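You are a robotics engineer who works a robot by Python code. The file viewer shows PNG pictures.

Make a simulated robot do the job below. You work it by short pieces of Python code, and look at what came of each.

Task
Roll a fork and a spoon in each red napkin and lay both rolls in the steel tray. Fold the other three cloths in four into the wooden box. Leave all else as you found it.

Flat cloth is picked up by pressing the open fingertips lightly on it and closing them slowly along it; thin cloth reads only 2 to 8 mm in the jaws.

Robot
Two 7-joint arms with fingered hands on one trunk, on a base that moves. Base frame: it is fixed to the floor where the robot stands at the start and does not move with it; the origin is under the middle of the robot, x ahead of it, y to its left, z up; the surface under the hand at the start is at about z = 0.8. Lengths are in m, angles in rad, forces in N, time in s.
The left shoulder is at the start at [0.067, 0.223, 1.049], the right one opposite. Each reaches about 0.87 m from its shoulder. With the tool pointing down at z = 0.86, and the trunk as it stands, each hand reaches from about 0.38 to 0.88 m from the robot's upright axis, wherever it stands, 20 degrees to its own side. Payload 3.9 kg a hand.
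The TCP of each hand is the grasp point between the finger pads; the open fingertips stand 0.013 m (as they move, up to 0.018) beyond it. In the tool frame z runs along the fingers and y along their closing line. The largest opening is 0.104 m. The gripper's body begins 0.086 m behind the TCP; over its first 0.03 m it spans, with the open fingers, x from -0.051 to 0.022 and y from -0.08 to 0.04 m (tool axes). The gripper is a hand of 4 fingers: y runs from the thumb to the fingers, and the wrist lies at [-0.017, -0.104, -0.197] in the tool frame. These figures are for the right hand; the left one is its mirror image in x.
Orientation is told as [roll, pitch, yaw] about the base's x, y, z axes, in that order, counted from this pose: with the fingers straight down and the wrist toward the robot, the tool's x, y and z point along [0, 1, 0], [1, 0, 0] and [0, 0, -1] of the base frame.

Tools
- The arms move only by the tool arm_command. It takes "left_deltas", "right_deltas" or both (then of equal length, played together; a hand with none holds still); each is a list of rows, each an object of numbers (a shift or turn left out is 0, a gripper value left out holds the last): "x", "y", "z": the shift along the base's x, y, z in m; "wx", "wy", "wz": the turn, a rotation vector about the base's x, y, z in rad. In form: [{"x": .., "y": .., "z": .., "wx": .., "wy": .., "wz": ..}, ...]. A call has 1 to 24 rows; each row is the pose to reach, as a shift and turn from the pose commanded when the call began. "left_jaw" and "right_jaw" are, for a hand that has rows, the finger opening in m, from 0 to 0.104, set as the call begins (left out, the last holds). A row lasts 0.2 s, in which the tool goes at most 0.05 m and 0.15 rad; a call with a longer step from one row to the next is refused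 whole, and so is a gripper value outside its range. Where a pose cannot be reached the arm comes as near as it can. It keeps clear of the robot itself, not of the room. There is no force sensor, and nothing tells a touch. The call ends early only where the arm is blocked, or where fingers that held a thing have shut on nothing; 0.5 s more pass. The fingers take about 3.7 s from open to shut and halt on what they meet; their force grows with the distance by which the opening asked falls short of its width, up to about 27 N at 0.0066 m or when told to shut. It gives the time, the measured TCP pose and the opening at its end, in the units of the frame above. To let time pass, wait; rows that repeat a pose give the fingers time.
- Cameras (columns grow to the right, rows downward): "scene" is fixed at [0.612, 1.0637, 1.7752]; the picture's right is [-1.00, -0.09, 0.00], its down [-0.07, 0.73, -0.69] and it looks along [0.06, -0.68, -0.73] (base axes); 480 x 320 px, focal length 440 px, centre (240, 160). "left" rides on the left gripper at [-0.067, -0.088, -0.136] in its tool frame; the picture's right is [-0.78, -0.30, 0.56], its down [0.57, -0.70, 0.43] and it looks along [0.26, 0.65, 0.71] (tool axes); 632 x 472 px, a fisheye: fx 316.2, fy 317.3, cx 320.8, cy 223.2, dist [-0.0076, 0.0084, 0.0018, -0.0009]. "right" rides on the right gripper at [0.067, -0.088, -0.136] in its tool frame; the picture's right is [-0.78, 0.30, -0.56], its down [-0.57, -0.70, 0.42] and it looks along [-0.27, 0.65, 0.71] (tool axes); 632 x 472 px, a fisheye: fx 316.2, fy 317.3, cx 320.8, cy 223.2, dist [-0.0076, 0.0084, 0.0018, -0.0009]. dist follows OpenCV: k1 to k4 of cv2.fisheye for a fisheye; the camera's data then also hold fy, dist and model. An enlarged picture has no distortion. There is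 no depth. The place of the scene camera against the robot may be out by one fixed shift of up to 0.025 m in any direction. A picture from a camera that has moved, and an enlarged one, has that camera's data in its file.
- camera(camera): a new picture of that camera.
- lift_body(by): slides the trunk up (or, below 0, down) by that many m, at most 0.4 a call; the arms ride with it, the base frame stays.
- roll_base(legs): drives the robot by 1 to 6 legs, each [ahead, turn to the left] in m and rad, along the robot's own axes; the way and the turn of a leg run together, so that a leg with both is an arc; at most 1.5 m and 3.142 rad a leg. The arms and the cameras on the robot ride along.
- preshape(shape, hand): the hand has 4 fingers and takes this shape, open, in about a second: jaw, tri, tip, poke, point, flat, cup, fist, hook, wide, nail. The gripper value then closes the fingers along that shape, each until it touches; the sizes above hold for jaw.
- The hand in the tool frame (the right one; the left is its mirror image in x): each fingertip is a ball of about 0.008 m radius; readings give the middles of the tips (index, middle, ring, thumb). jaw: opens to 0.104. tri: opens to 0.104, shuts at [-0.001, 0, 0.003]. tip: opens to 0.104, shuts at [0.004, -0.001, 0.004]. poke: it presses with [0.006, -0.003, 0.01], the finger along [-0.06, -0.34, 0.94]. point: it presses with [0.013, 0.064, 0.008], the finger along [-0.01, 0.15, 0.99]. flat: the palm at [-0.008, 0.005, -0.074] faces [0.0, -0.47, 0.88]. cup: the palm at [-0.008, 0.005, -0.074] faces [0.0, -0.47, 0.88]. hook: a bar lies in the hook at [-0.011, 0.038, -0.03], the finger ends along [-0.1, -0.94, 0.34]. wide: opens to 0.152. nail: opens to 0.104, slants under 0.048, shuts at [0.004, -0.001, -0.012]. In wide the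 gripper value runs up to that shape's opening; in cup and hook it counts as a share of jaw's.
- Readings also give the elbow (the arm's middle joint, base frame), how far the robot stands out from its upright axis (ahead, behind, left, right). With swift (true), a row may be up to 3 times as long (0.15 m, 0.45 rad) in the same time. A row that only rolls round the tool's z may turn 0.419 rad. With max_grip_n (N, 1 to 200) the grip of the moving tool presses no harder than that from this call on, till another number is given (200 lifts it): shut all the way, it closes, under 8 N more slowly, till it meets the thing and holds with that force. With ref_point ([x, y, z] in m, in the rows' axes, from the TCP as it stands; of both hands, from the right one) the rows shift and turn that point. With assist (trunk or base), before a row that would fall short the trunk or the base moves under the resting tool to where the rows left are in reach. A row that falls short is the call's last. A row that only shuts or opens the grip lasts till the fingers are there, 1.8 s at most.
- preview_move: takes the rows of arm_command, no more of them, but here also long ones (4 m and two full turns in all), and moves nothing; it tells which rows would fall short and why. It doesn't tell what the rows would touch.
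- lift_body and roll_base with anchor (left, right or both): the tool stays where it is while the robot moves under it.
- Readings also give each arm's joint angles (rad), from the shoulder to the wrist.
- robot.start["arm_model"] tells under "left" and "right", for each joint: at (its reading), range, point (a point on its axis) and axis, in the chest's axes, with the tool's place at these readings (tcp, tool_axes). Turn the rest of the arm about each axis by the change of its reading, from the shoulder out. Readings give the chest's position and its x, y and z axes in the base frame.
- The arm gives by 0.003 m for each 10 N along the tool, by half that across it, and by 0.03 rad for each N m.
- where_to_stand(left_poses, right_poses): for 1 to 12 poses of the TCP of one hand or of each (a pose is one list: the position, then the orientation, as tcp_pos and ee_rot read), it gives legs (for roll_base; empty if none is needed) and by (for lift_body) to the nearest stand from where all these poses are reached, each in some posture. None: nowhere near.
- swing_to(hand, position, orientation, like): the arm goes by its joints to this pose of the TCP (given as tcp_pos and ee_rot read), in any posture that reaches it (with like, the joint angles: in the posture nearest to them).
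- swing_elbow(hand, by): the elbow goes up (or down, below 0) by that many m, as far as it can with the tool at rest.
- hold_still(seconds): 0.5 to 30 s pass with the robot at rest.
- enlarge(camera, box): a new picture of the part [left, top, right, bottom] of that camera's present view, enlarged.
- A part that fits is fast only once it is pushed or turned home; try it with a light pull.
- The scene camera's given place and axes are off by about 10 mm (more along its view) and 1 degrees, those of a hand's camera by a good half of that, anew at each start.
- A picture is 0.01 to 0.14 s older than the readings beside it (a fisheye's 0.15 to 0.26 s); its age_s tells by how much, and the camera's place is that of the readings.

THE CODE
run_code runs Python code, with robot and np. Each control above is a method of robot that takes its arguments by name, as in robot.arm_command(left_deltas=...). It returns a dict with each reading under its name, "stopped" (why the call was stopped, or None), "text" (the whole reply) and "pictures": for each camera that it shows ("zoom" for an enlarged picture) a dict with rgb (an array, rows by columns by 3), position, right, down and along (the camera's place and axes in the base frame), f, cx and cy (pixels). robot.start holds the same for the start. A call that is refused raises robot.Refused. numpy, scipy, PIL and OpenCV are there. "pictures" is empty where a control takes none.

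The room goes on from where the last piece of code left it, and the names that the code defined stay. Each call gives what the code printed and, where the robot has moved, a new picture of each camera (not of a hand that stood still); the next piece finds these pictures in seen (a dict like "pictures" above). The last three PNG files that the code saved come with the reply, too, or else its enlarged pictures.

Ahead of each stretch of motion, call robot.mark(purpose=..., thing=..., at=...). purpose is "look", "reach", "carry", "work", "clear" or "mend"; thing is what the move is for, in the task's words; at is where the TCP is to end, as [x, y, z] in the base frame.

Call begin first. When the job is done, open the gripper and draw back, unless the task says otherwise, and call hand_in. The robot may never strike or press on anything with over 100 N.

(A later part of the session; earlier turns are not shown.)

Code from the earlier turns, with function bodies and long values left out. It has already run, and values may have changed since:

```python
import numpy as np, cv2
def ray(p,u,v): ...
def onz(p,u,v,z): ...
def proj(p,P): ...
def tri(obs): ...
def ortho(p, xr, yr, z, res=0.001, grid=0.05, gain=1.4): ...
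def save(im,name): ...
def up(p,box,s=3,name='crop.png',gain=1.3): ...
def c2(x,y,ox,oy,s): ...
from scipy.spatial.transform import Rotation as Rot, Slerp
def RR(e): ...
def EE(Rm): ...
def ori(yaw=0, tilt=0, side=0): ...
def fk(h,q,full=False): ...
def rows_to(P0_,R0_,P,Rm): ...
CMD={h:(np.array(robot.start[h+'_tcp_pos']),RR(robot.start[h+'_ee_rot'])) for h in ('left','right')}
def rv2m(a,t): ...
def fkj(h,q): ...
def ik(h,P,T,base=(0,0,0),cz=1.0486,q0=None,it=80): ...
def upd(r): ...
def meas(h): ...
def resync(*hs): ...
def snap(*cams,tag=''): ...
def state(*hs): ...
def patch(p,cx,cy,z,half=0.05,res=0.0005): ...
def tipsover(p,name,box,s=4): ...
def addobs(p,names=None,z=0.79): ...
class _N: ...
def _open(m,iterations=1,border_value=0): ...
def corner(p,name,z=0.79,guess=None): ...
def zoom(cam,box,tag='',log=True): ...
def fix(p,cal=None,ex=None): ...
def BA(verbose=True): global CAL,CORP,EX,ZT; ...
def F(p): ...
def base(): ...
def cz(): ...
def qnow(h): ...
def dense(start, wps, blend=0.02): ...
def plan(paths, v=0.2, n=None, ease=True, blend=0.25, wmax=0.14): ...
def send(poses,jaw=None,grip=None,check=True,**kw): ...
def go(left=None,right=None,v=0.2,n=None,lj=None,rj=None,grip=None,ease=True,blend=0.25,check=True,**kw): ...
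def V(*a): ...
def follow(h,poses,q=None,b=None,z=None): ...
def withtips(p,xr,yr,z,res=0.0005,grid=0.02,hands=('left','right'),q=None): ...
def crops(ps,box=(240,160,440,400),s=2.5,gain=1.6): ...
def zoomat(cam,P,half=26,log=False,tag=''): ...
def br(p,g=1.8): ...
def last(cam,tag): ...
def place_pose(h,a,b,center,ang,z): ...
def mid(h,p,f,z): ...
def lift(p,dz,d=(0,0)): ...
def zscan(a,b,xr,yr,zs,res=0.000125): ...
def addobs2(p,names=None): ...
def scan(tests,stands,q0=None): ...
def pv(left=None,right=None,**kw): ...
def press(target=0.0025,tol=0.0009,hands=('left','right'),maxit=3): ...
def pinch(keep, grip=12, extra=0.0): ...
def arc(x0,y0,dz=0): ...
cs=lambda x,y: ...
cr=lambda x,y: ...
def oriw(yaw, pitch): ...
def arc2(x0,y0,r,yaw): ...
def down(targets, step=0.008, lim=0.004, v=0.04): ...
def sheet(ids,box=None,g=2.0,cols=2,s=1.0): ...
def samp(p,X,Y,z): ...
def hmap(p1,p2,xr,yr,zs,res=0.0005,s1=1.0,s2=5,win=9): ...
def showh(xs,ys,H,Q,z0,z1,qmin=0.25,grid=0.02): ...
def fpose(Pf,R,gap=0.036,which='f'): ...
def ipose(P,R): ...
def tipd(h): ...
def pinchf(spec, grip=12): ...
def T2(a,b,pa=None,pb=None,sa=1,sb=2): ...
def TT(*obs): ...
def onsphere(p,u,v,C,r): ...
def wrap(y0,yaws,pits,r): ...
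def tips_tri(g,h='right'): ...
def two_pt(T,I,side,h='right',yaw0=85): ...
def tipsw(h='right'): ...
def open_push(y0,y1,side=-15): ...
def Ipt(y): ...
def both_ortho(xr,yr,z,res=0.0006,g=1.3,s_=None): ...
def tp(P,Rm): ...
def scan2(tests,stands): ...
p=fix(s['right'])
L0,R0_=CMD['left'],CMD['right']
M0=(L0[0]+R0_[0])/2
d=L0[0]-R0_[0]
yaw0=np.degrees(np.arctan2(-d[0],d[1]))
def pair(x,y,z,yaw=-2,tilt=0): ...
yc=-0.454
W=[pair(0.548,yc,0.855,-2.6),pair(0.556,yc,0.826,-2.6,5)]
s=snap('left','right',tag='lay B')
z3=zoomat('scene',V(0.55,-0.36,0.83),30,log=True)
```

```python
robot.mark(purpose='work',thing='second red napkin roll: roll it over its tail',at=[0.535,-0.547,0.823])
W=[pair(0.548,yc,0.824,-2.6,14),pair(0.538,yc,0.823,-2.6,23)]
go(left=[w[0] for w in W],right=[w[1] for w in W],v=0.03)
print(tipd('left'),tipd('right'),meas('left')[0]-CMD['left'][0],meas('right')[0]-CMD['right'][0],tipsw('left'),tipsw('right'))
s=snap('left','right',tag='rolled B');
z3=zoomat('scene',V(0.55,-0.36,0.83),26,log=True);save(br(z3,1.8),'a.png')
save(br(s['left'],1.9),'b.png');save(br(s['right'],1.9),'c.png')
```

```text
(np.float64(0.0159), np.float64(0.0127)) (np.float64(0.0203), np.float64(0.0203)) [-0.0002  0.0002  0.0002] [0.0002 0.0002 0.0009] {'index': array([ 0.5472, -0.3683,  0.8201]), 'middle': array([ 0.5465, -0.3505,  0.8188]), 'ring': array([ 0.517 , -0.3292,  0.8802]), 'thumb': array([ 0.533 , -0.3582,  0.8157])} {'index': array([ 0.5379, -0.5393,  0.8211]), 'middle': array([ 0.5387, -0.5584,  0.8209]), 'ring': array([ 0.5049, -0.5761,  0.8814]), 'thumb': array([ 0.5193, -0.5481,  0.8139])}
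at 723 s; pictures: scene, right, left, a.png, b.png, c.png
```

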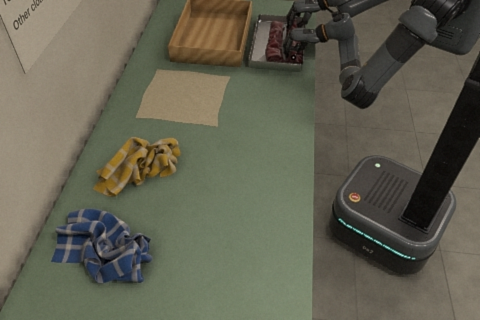

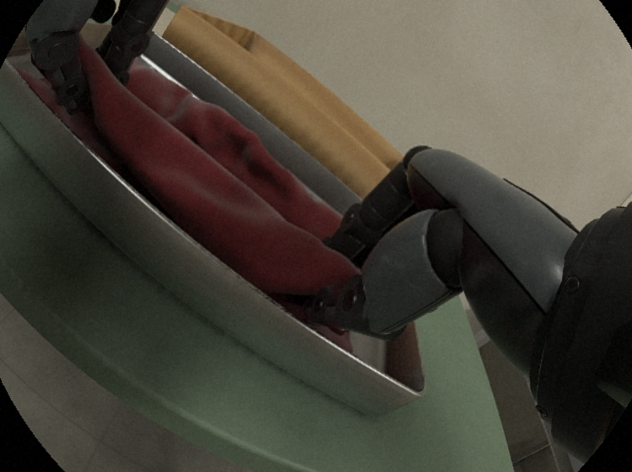

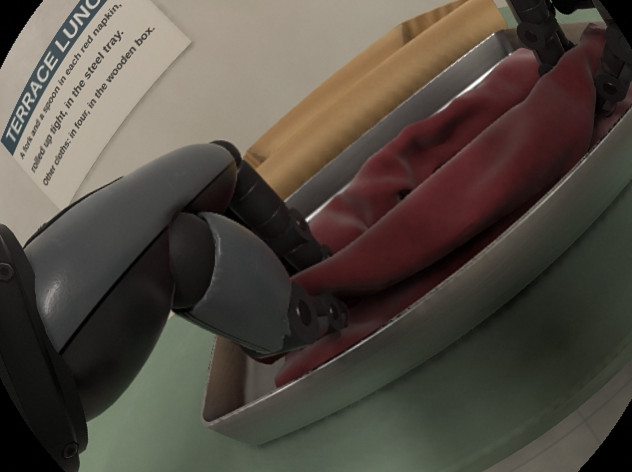

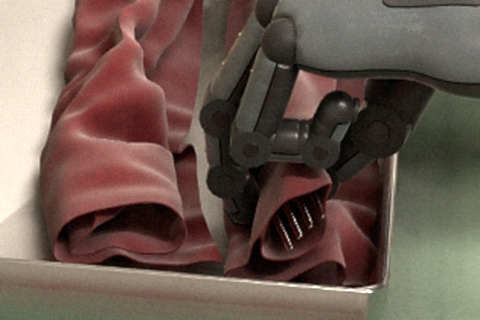

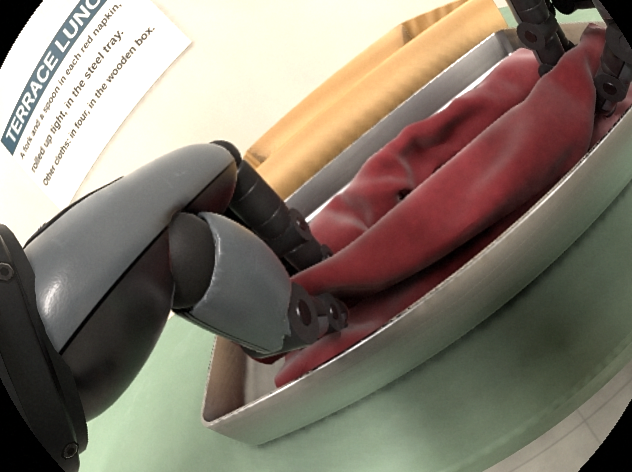

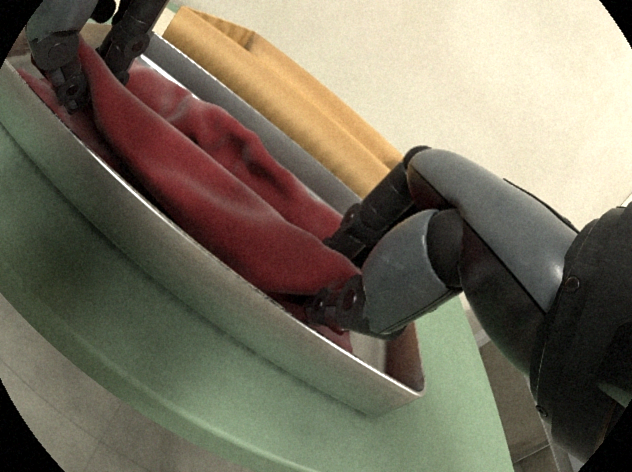

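```python
robot.mark(purpose='clear',thing='second red napkin roll',at=[0.53,-0.60,0.88])
A_=pair(0.540,yc,0.826,-2.6,17)
go(left=A_[0],right=A_[1],n=6,lj=0.024,rj=0.028,ease=False,grip=200)
z3=zoomat('scene',V(0.55,-0.36,0.83),26,log=True);save(br(z3,1.8),'a.png')
B_=pair(0.538,yc,0.826,-2.6,12)
go(left=[lift(B_[0],0.004,(0.001,0.025)),lift(B_[0],0.018,(0.001,0.046)),lift(B_[0],0.06,(0,0.06))],right=[lift(B_[1],0.004,(0.001,-0.022)),lift(B_[1],0.018,(0.001,-0.040)),lift(B_[1],0.06,(0,-0.05))],v=0.05)
s=snap('left','right',tag='B released');
z3=zoomat('scene',V(0.55,-0.38,0.83),30,log=True);save(br(z3,1.8),'b.png')
save(both_ortho((0.44,0.72),(-0.65,-0.25),0.815,res=0.0006),'c.png')
```

```text
at 728 s; pictures: scene, right, left, a.png, b.png, c.png
```

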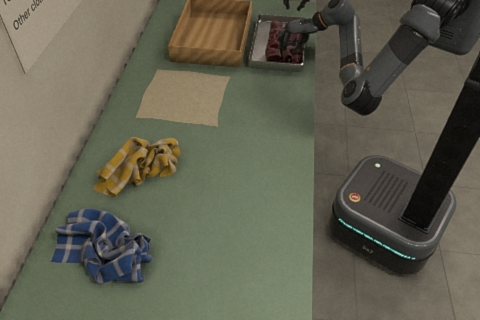

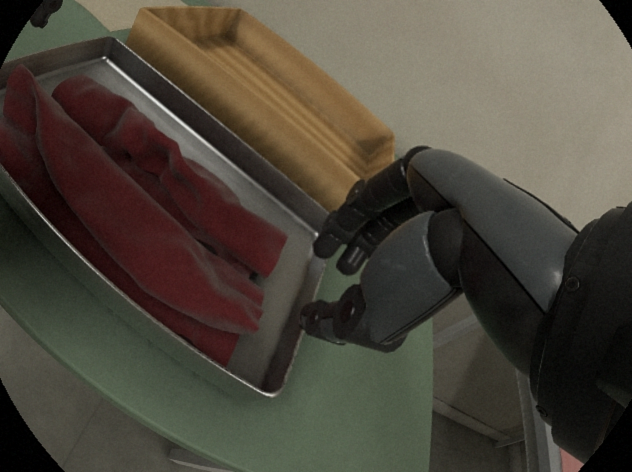

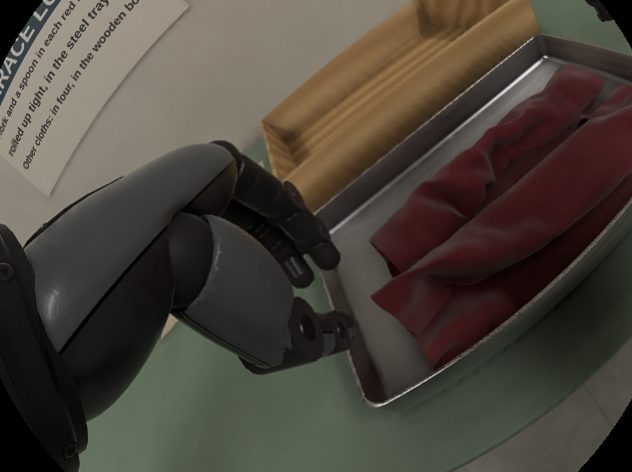

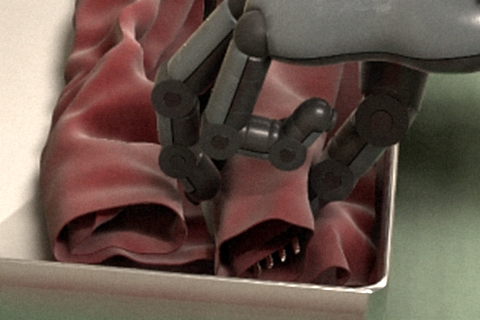

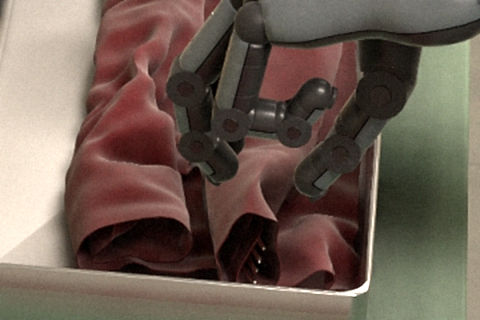

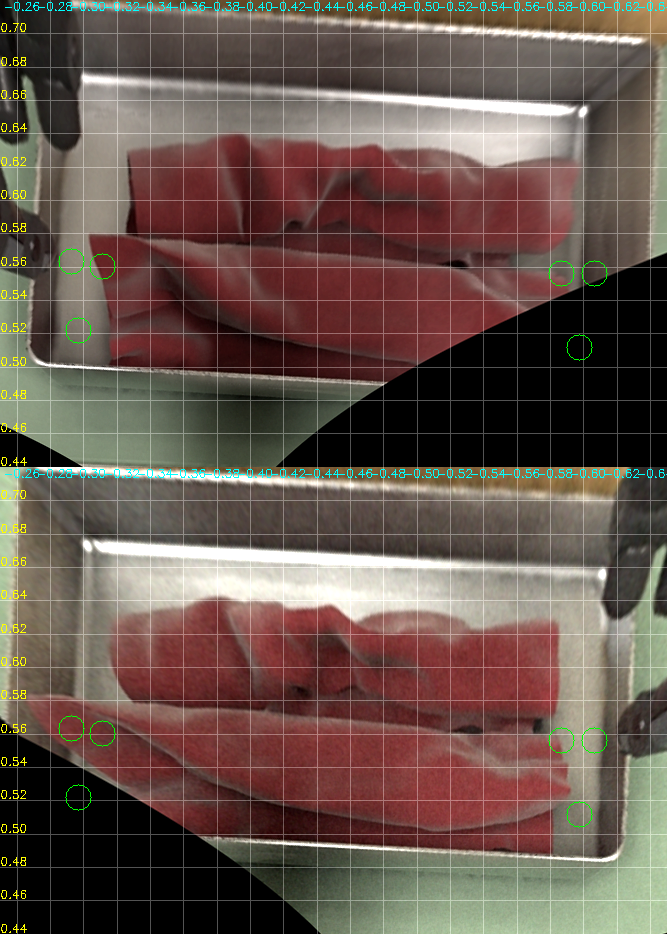

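```python
za=zoom('right',[170,200,320,400]);save(br(za,2.6),'a.png')
zb=zoom('left',[350,220,510,380]);save(br(zb,2.6),'b.png')
zc=zoom('right',[80,100,220,240]);save(br(zc,2.6),'c.png')
```

```text
at 728 s; pictures: a.png, b.png, c.png
```

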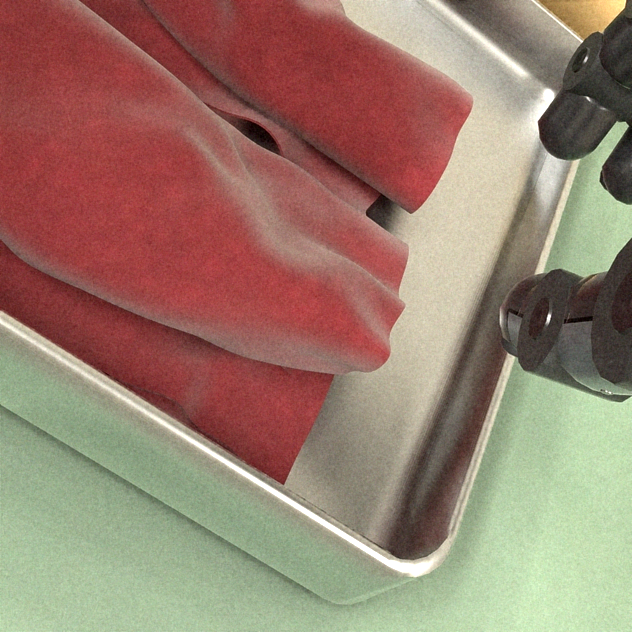

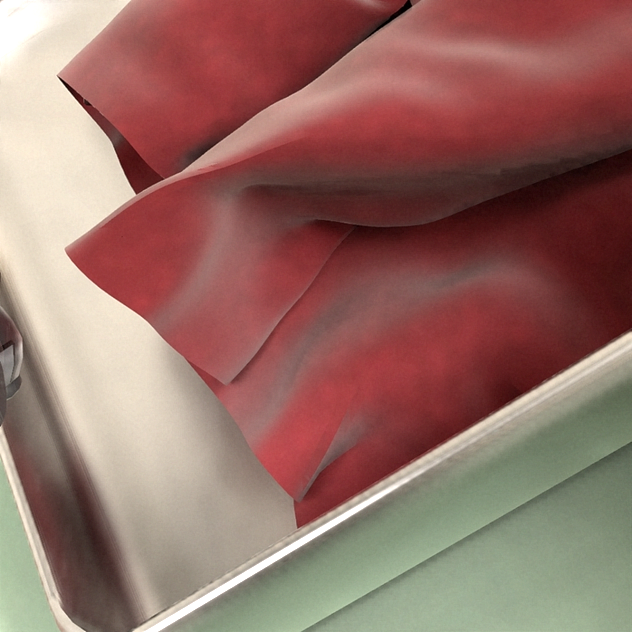

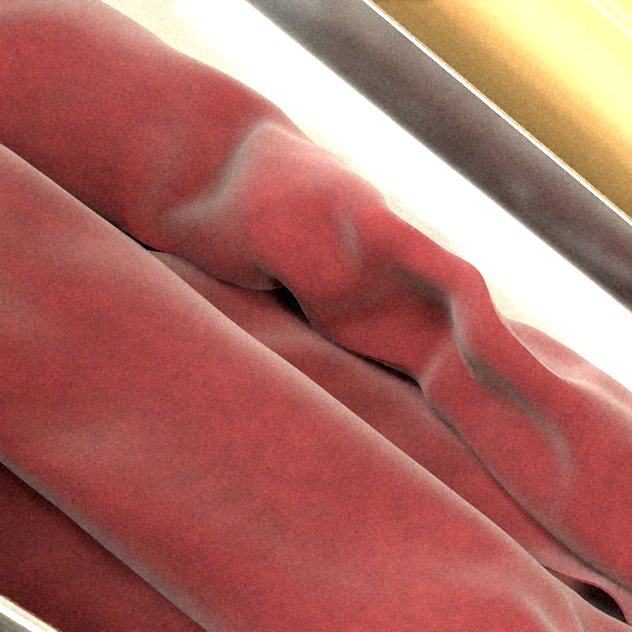

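```python
robot.mark(purpose='work',thing='second red napkin roll: roll its left end onto the tail',at=[0.528,-0.34,0.836])
Rl=ori(-8,0,0)
go(left=[(V(0.572,-0.325,0.875),ori(-8,5,0)),(V(0.583,-0.342,0.848),Rl)],n=6,lj=0.0,grip=8)
go(left=[(V(0.576,-0.342,0.840),Rl),(V(0.55,-0.342,0.839),Rl),(V(0.528,-0.342,0.835),Rl)],v=0.04)
print(meas('left')[0]-CMD['left'][0])
z3=zoomat('scene',V(0.55,-0.36,0.83),24,log=True);save(br(z3,1.8),'a.png')
s=snap('left','right',tag='B tipped');save(br(s['right'],1.9),'c.png')
```

```text
[-0.0009  0.0005 -0.0005]
at 732 s; pictures: scene, left, a.png, c.png
```

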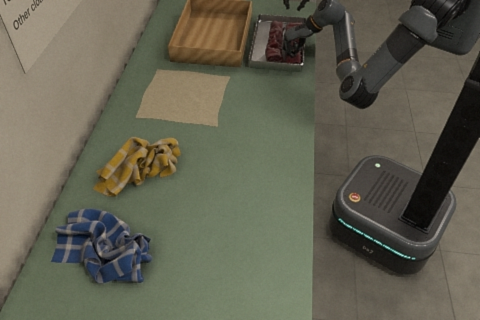

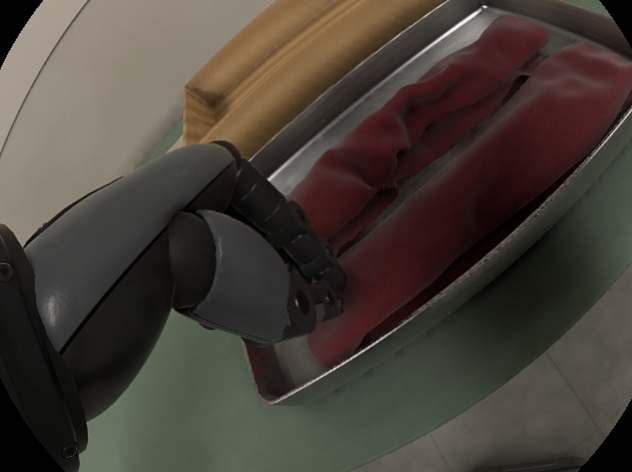

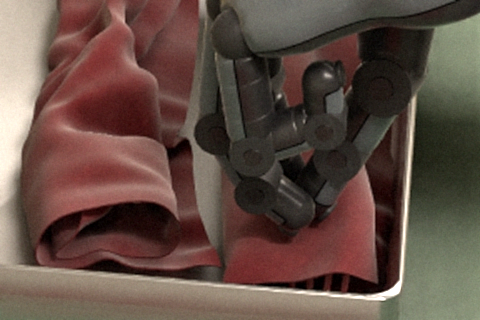

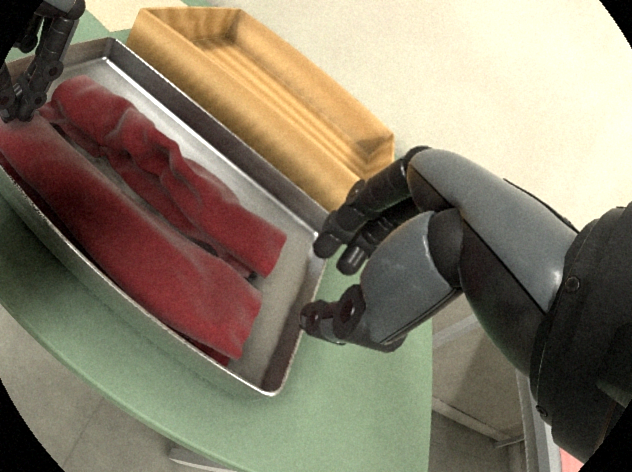

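```python
robot.mark(purpose='work',thing='first red napkin roll: roll it onto its tail',at=[0.598,-0.545,0.829])
Rl=ori(-10,0,0);Rr=ori(8,0,0)
go(left=[(V(0.535,-0.343,0.858),ori(-8,0,0)),(V(0.60,-0.352,0.858),Rl),(V(0.626,-0.355,0.842),Rl)],right=[(V(0.56,-0.585,0.88),ori(4,6,0)),(V(0.60,-0.555,0.862),Rr),(V(0.616,-0.548,0.842),Rr)],n=8,rj=0.0,grip=8)
z3=zoomat('scene',V(0.58,-0.36,0.83),26,log=True);save(br(z3,1.8),'a.png')
down({'left':(V(0.626,-0.355,0.826),Rl),'right':(V(0.616,-0.548,0.828),Rr)},step=0.005,lim=0.0018)
print(meas('left')[0],meas('right')[0],meas('left')[0]-CMD['left'][0],meas('right')[0]-CMD['right'][0])
z3=zoomat('scene',V(0.58,-0.36,0.83),26,log=True);save(br(z3,1.8),'b.png')
s=snap('left','right',tag='on A');save(br(s['right'],1.9),'c.png')
```

```text
[ 0.6253 -0.3543  0.8265] [ 0.6163 -0.5472  0.8287] [-0.0007  0.0007  0.0005] [0.0003 0.0008 0.0007]
at 737 s; pictures: scene, right, left, a.png, b.png, c.png
```

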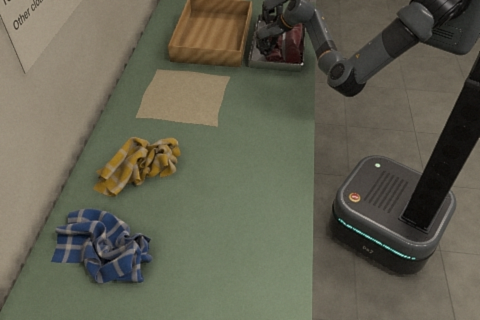

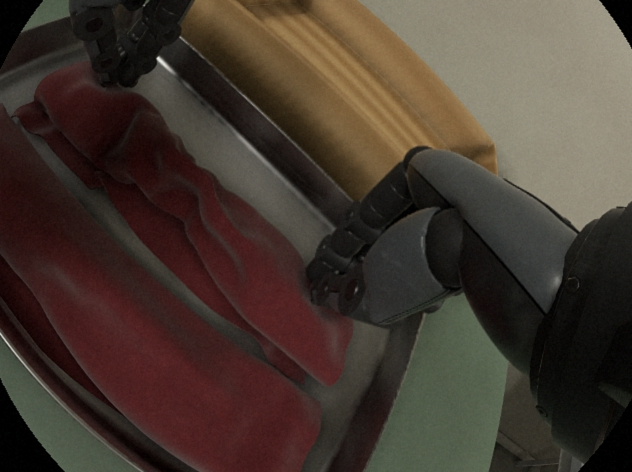

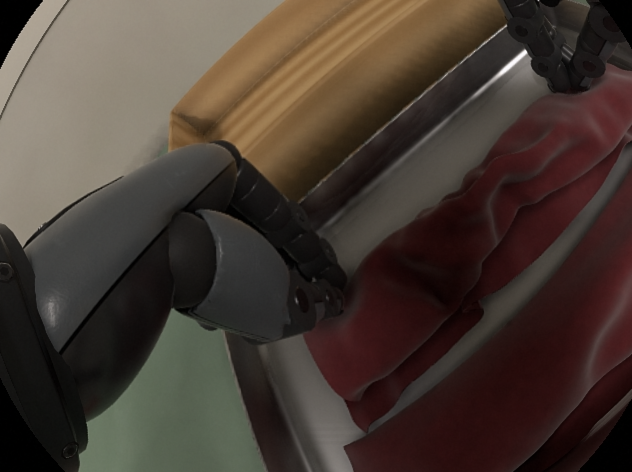

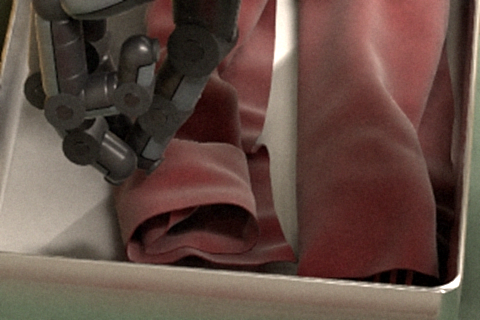

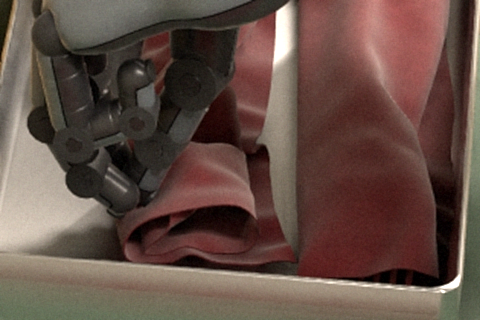

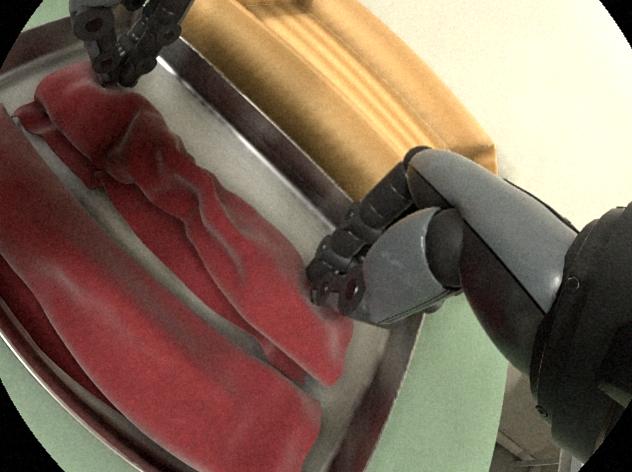

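```python
go(left=[(V(0.612,-0.355,0.825),Rl),(V(0.594,-0.355,0.825),Rl)],right=[(V(0.603,-0.548,0.826),Rr),(V(0.586,-0.548,0.826),Rr)],v=0.03)
z3=zoomat('scene',V(0.58,-0.36,0.83),26,log=True);save(br(z3,1.8),'a.png')
robot.mark(purpose='clear',thing='both rolls in the tray',at=[0.57,-0.55,0.93])
go(left=[(V(0.59,-0.352,0.86),Rl),(V(0.585,-0.31,0.93),ori(-15,0,0))],right=[(V(0.582,-0.549,0.86),Rr),(V(0.575,-0.55,0.93),ori(5,0,0))],v=0.1,lj=0.036,rj=0.036,grip=200)
s=snap('left','right',tag='rolls done');
z3=zoomat('scene',V(0.58,-0.38,0.83),30,log=True);save(br(z3,1.8),'b.png')
save(both_ortho((0.44,0.72),(-0.65,-0.25),0.815,res=0.0006),'c.png')
```

```text
at 743 s; pictures: scene, right, left, a.png, b.png, c.png
```

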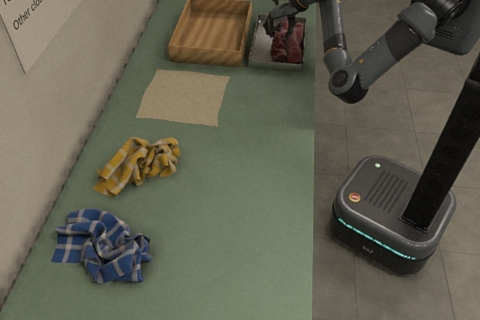

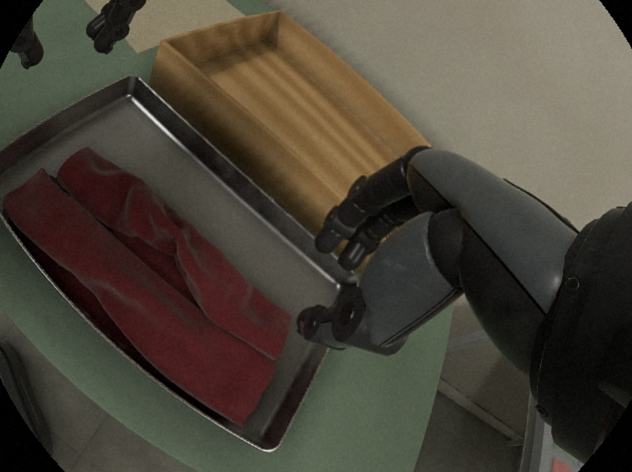

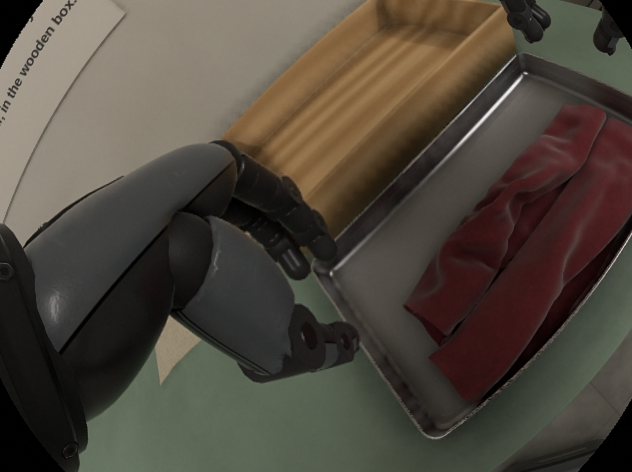

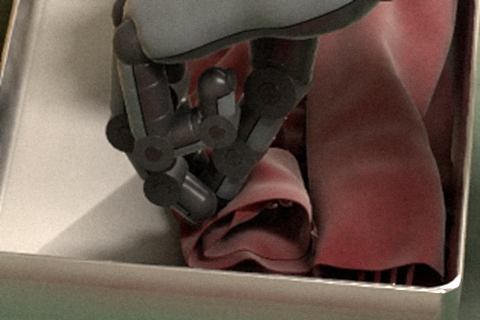

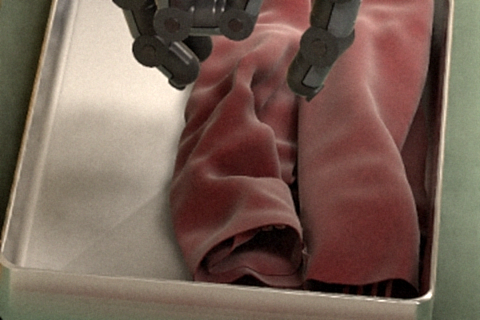

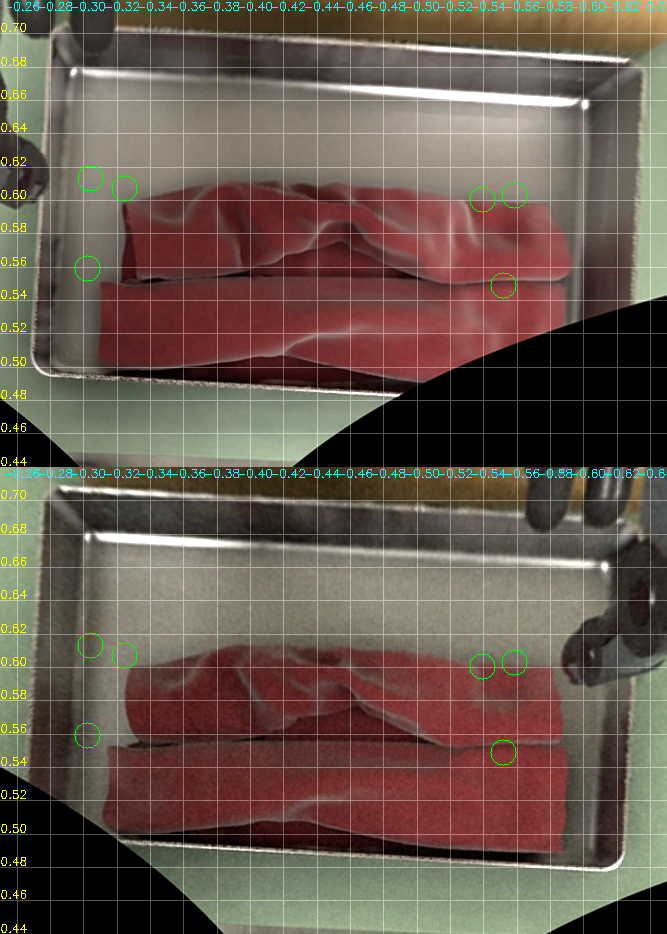

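```python
robot.mark(purpose='reach',thing='beige cloth',at=[0.897,-0.21,0.81])
r=upd(robot.roll_base(legs=[[0.0,0.974],[0.228,0.0],[0.0,-0.421]]));print(r['stopped']);resync()
state()
s=snap('left','right','scene',tag='at beige')
save(both_ortho((0.70,1.10),(-0.32,0.10),0.798,res=0.0007),'a.png')
```

```text
None
t 748.6 stopped None base [0.2309, -0.0775, 0.007] chest z 1.2105
left pos [0.7795, 0.1045, 0.9293] err [0. 0. 0.] rot [-0.002, 0.002, 0.297] gap 0.0354 q [0.349, 0.639, -0.569, 2.103, 0.187, -1.649, 1.073] elb [0.4249, 0.294, 0.9952]
   tips [[-0.0092, 0.0258, 0.0038], [0.0118, 0.0261, 0.0039], [0.0296, -0.0063, -0.0537], [0.0, -0.0266, 0.0024]]
right pos [0.899, -0.1034, 0.9309] err [0. 0. 0.] rot [0.0, 0.0, 0.642] gap 0.035 q [1.372, 0.813, -1.527, 1.583, 1.162, -0.688, 0.634] elb [0.585, -0.424, 1.2119]
   tips [[0.0085, 0.0259, 0.0041], [-0.0112, 0.0263, 0.0037], [-0.0298, -0.0071, -0.0539], [0.0002, -0.0268, 0.0033]]
at 749 s; pictures: scene, right, left, a.png
```

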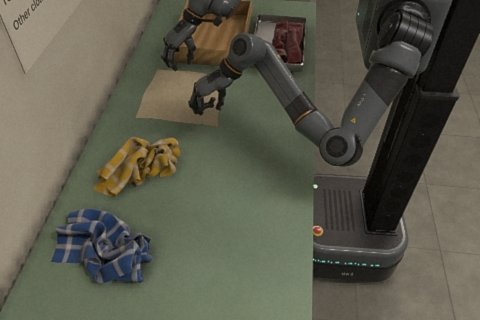

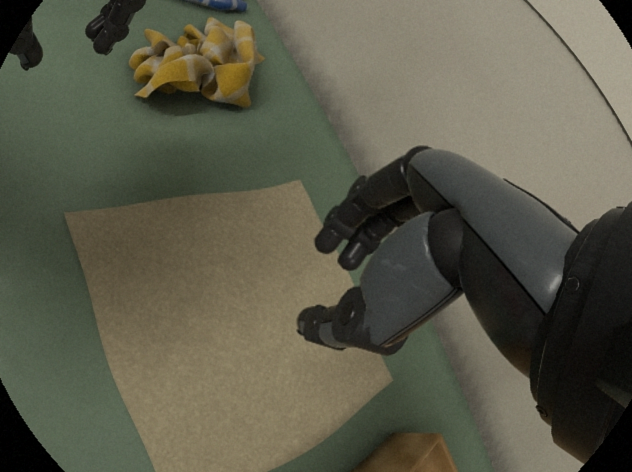

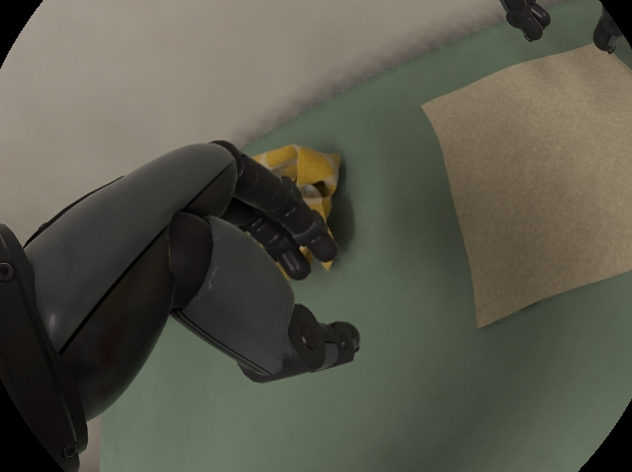

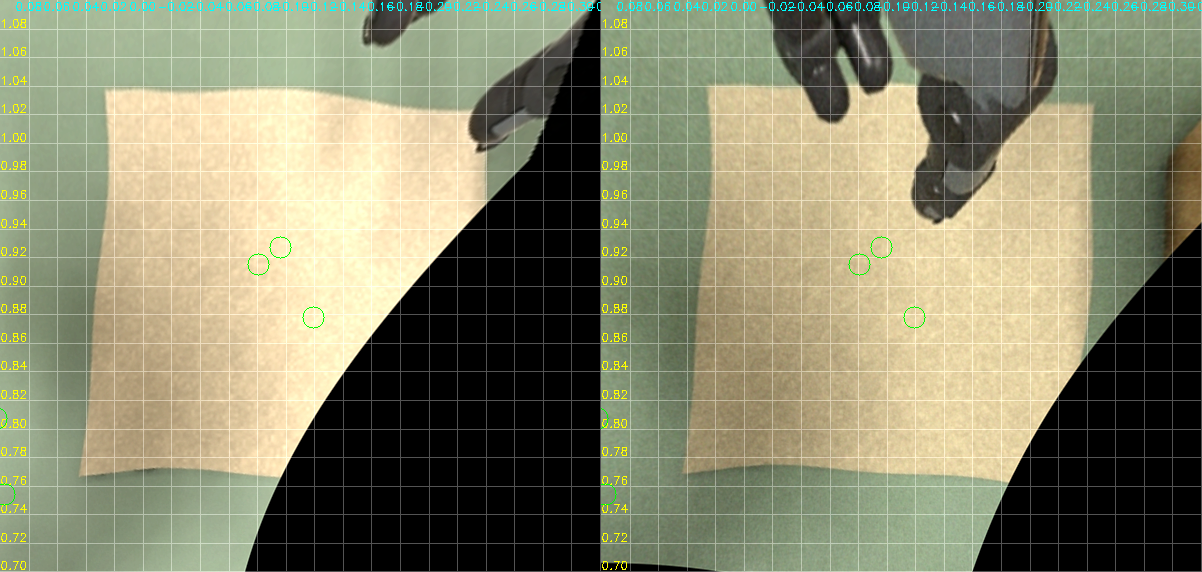

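```python
Rb=ori(-3.7,0,0)
TL=(V(0.9052,0.003,0.807),Rb);TR=(V(0.8912,-0.211,0.809),Rb)
pv(left=[lift(TL,0.04),TL,lift(TL,0.15),(V(0.76,0.003,0.815),ori(-3.7,38,0))],right=[lift(TR,0.04),TR,lift(TR,0.15),(V(0.746,-0.211,0.815),ori(-3.7,38,0))])
go(left=[lift(TL,0.06,(-0.02,0.02)),lift(TL,0.025)],right=[(V(0.893,-0.195,0.875),ori(5,0,0)),lift(TR,0.025)],v=0.14,lj=0.04,rj=0.04,grip=200)
s=snap('left','right',tag='pre beige')
save(both_ortho((0.70,1.10),(-0.32,0.10),0.798,res=0.0007),'a.png');print(tipsw('left'),tipsw('right'))
```

```text
16 every row is in reach
{'index': array([ 0.933 , -0.0088,  0.8288]), 'middle': array([0.9337, 0.0113, 0.8279]), 'ring': array([0.9011, 0.0319, 0.8861]), 'thumb': array([0.8764, 0.004 , 0.8294])} {'index': array([ 0.9202, -0.2037,  0.8303]), 'middle': array([ 0.9188, -0.2237,  0.8305]), 'ring': array([ 0.8823, -0.2412,  0.888 ]), 'thumb': array([ 0.864 , -0.2104,  0.8309])}
at 751 s; pictures: scene, right, left, a.png
```

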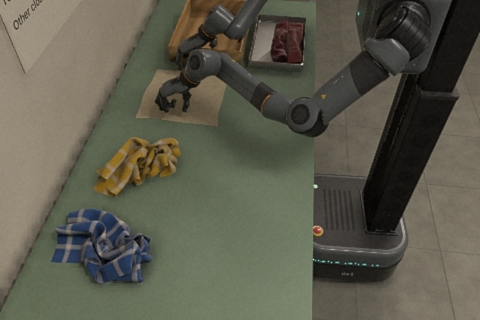

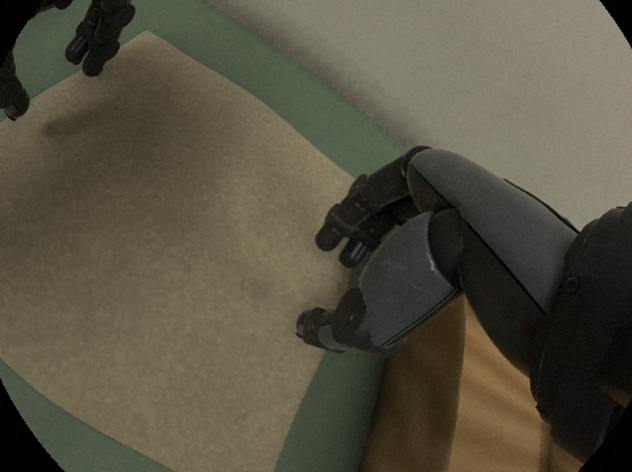

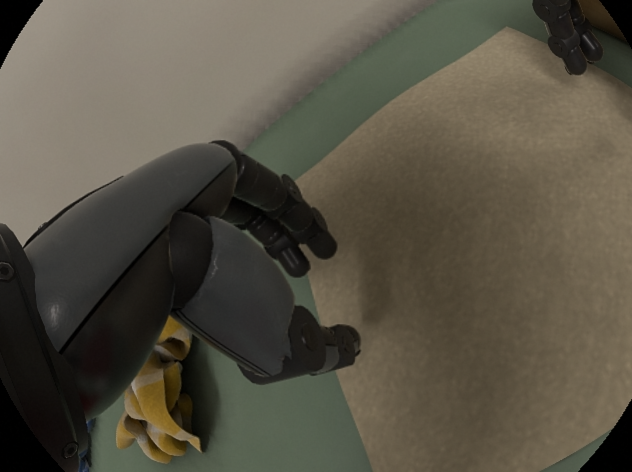

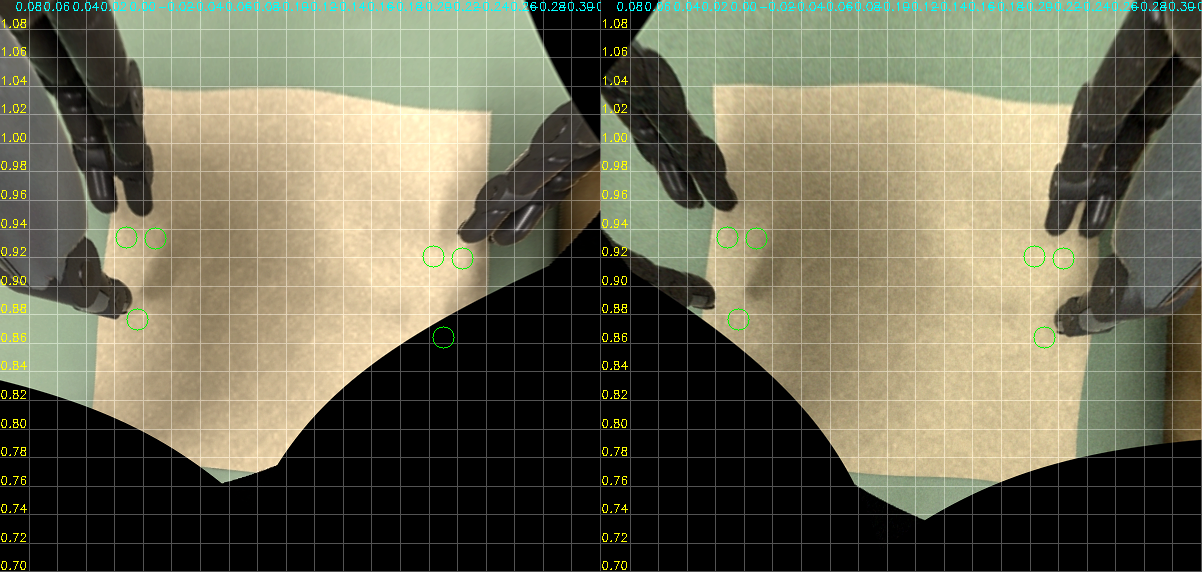

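```python
TR=(V(0.8925,-0.212,0.809),Rb)
go(left=lift(TL,0.010),right=lift(TR,0.010),v=0.06)
down({'left':TL,'right':TR},step=0.005,lim=0.0035)
press(0.0027)
print(tipsw('left'),tipsw('right'))
robot.mark(purpose='work',thing='beige cloth: fold in half',at=[0.75,-0.212,0.815])
pinch({'left':0,'right':0},grip=9)
s=snap('left','right',tag='beige pinched')
save(br(s['left'],1.6),'a.png');save(br(s['right'],1.6),'b.png')
```

```text
press {'left': (np.float64(0.8096), np.float64(0.0026)), 'right': (np.float64(0.8114), np.float64(0.0024))}
{'index': array([ 0.9331, -0.0086,  0.8062]), 'middle': array([0.9337, 0.0115, 0.8052]), 'ring': array([0.9011, 0.0321, 0.8633]), 'thumb': array([0.8765, 0.004 , 0.8067])} {'index': array([ 0.9214, -0.2049,  0.8076]), 'middle': array([ 0.9201, -0.2249,  0.8078]), 'ring': array([ 0.8834, -0.2423,  0.8653]), 'thumb': array([ 0.8652, -0.2117,  0.808 ])}
left index-thumb 0.008 middle-thumb 0.0115 gap 0.0 pos [0.9057, 0.0013, 0.8104]
right index-thumb 0.0129 middle-thumb 0.0114 gap 0.0 pos [0.8925, -0.2125, 0.8122]
at 756 s; pictures: scene, right, left, a.png, b.png
```

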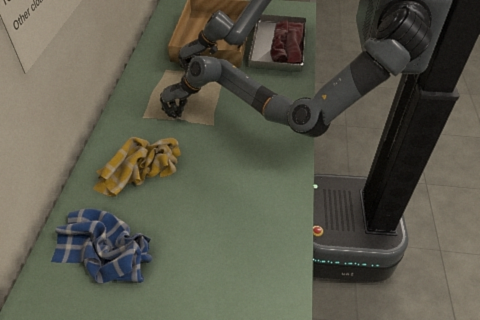

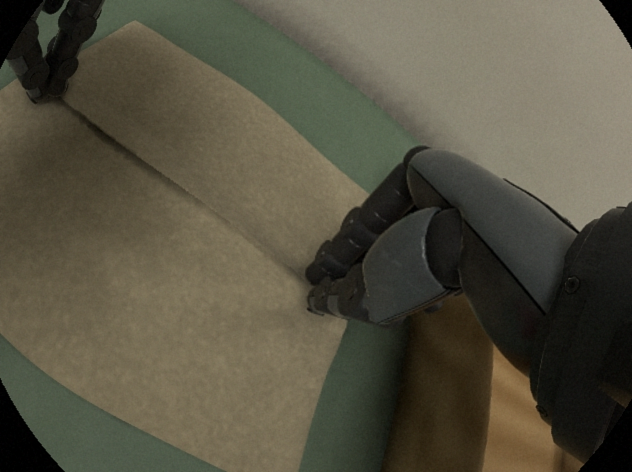

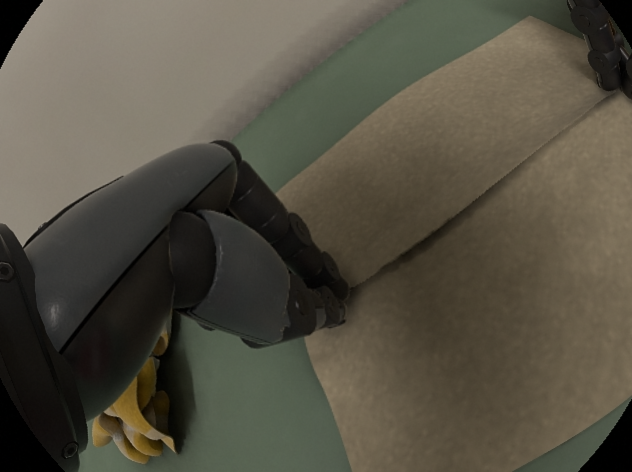

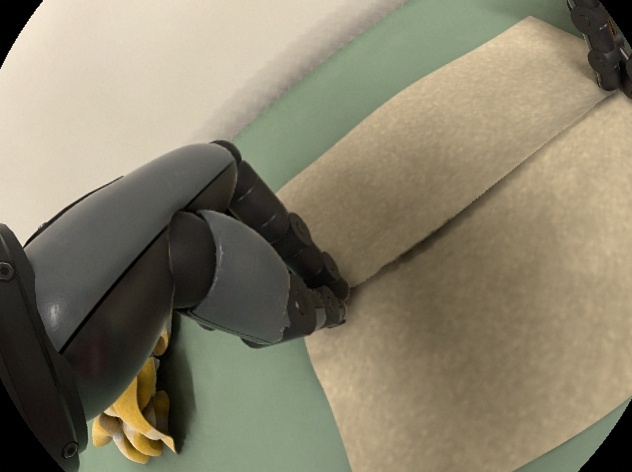

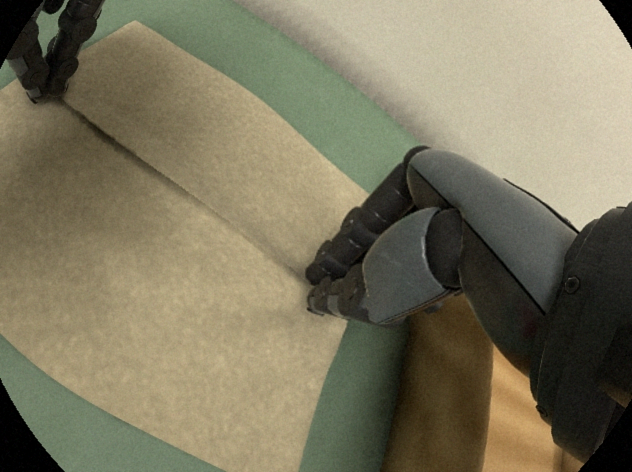

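```python
L=CMD['left'];Rr_=CMD['right']
go(left=lift(L,0.045),right=lift(Rr_,0.043),n=6,lj=0,rj=0,grip=18)
print(tipd('left'),tipd('right'))
s=snap('left','right',tag='beige lift')
save(br(s['left'],1.6),'a.png');save(br(s['right'],1.6),'b.png')
```

```text
(np.float64(0.0107), np.float64(0.0084)) (np.float64(0.0096), np.float64(0.0046))
at 758 s; pictures: scene, right, left, a.png, b.png
```

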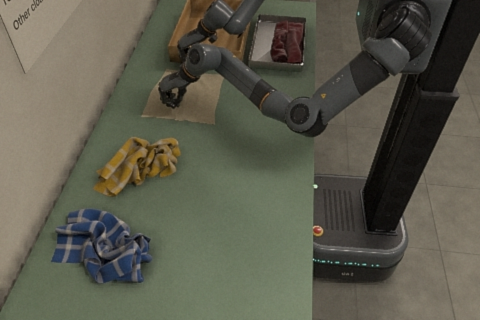

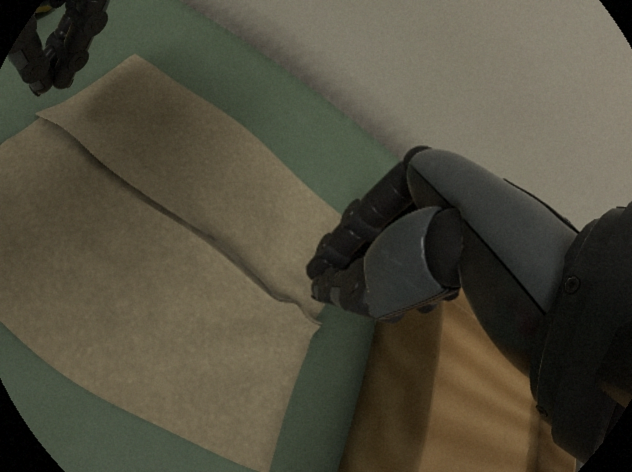

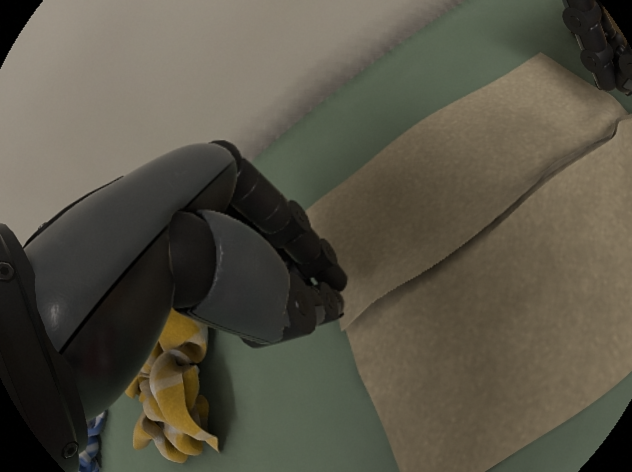

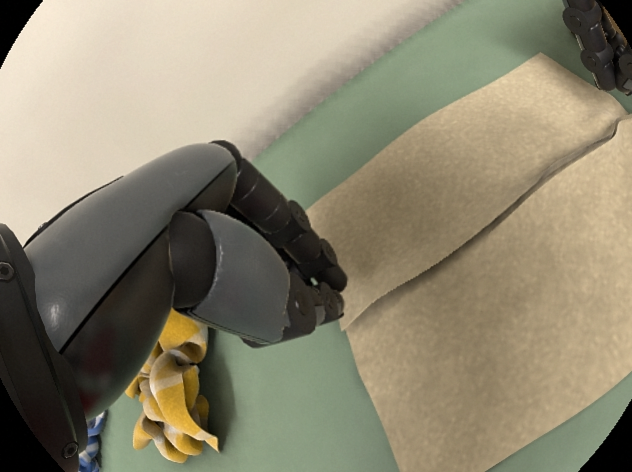

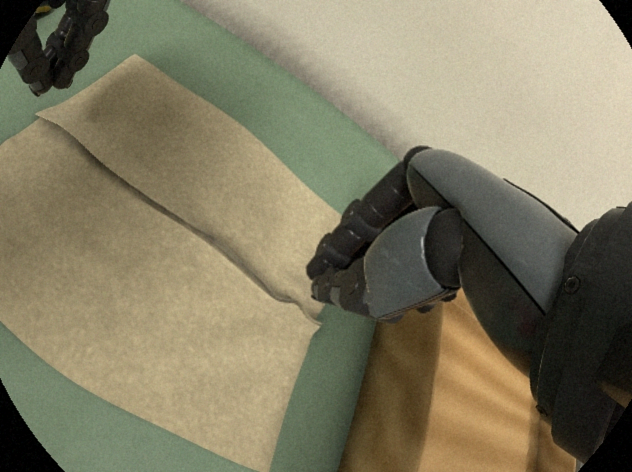

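```python
save(both_ortho((0.74,1.06),(-0.28,0.08),0.799,res=0.0006,g=1.0),'a.png')
z3=zoomat('scene',V(0.89,0.02,0.80),14,log=True);save(br(z3,1.5),'b.png')
z4=zoomat('right',V(0.885,-0.22,0.80),45,log=True);save(br(z4,1.7),'c.png')
```

```text
at 759 s; pictures: a.png, b.png, c.png
```

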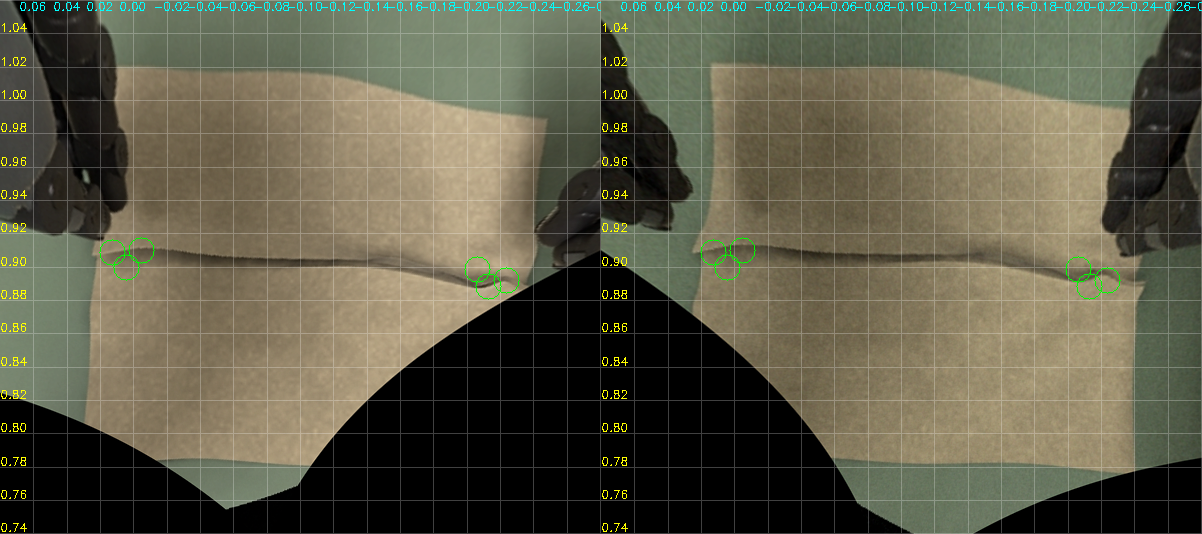

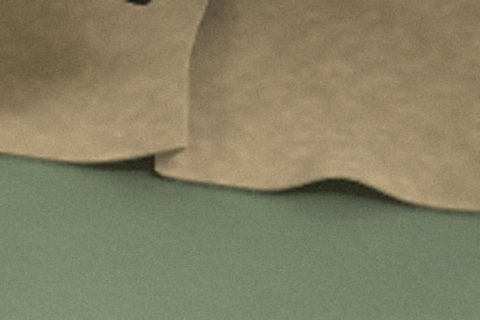

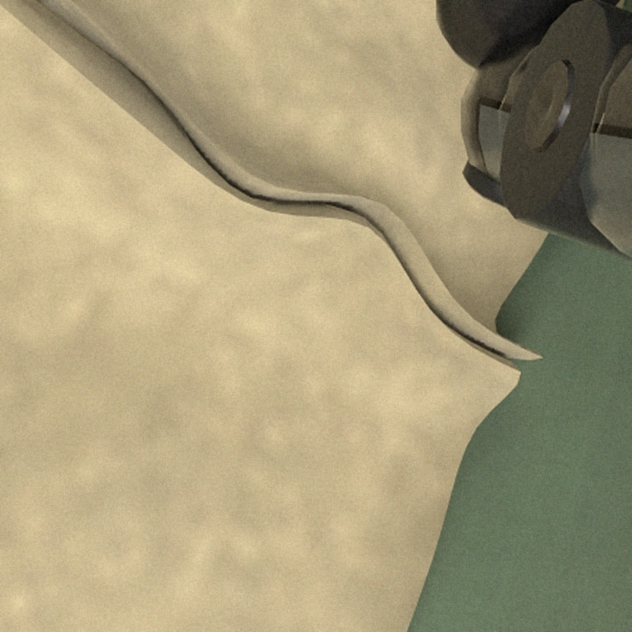

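```python
robot.mark(purpose='mend',thing='beige cloth: pinch the centre line again',at=[0.888,-0.214,0.81])
Rb=ori(-4,0,0)
TL=(V(0.9035,-0.003,0.807),Rb);TR=(V(0.888,-0.214,0.809),Rb)
go(left=lift(TL,0.012),right=lift(TR,0.012),n=8,lj=0.046,rj=0.03,grip=200)
down({'left':TL,'right':TR},step=0.006,lim=0.0035)
press(0.0024)
pinch({'left':0,'right':0},grip=7)
s=snap('left','right',tag='beige pinched2')
z3=zoomat('left',V(0.90,-0.02,0.81),70,log=True);save(br(z3,1.8),'a.png')
z4=zoomat('right',V(0.888,-0.20,0.81),70,log=True);save(br(z4,1.8),'b.png')
z5=zoomat('scene',V(0.90,0.02,0.81),14,log=True);save(br(z5,1.5),'c.png')
```

```text
press {'left': (np.float64(0.8097), np.float64(0.0027)), 'right': (np.float64(0.8116), np.float64(0.0026))}
left index-thumb 0.0152 middle-thumb 0.0191 gap 0.0 pos [0.9031, -0.0045, 0.8107]
right index-thumb 0.0133 middle-thumb 0.013 gap 0.0 pos [0.8872, -0.2142, 0.8121]
at 766 s; pictures: scene, right, left, a.png, b.png, c.png
```

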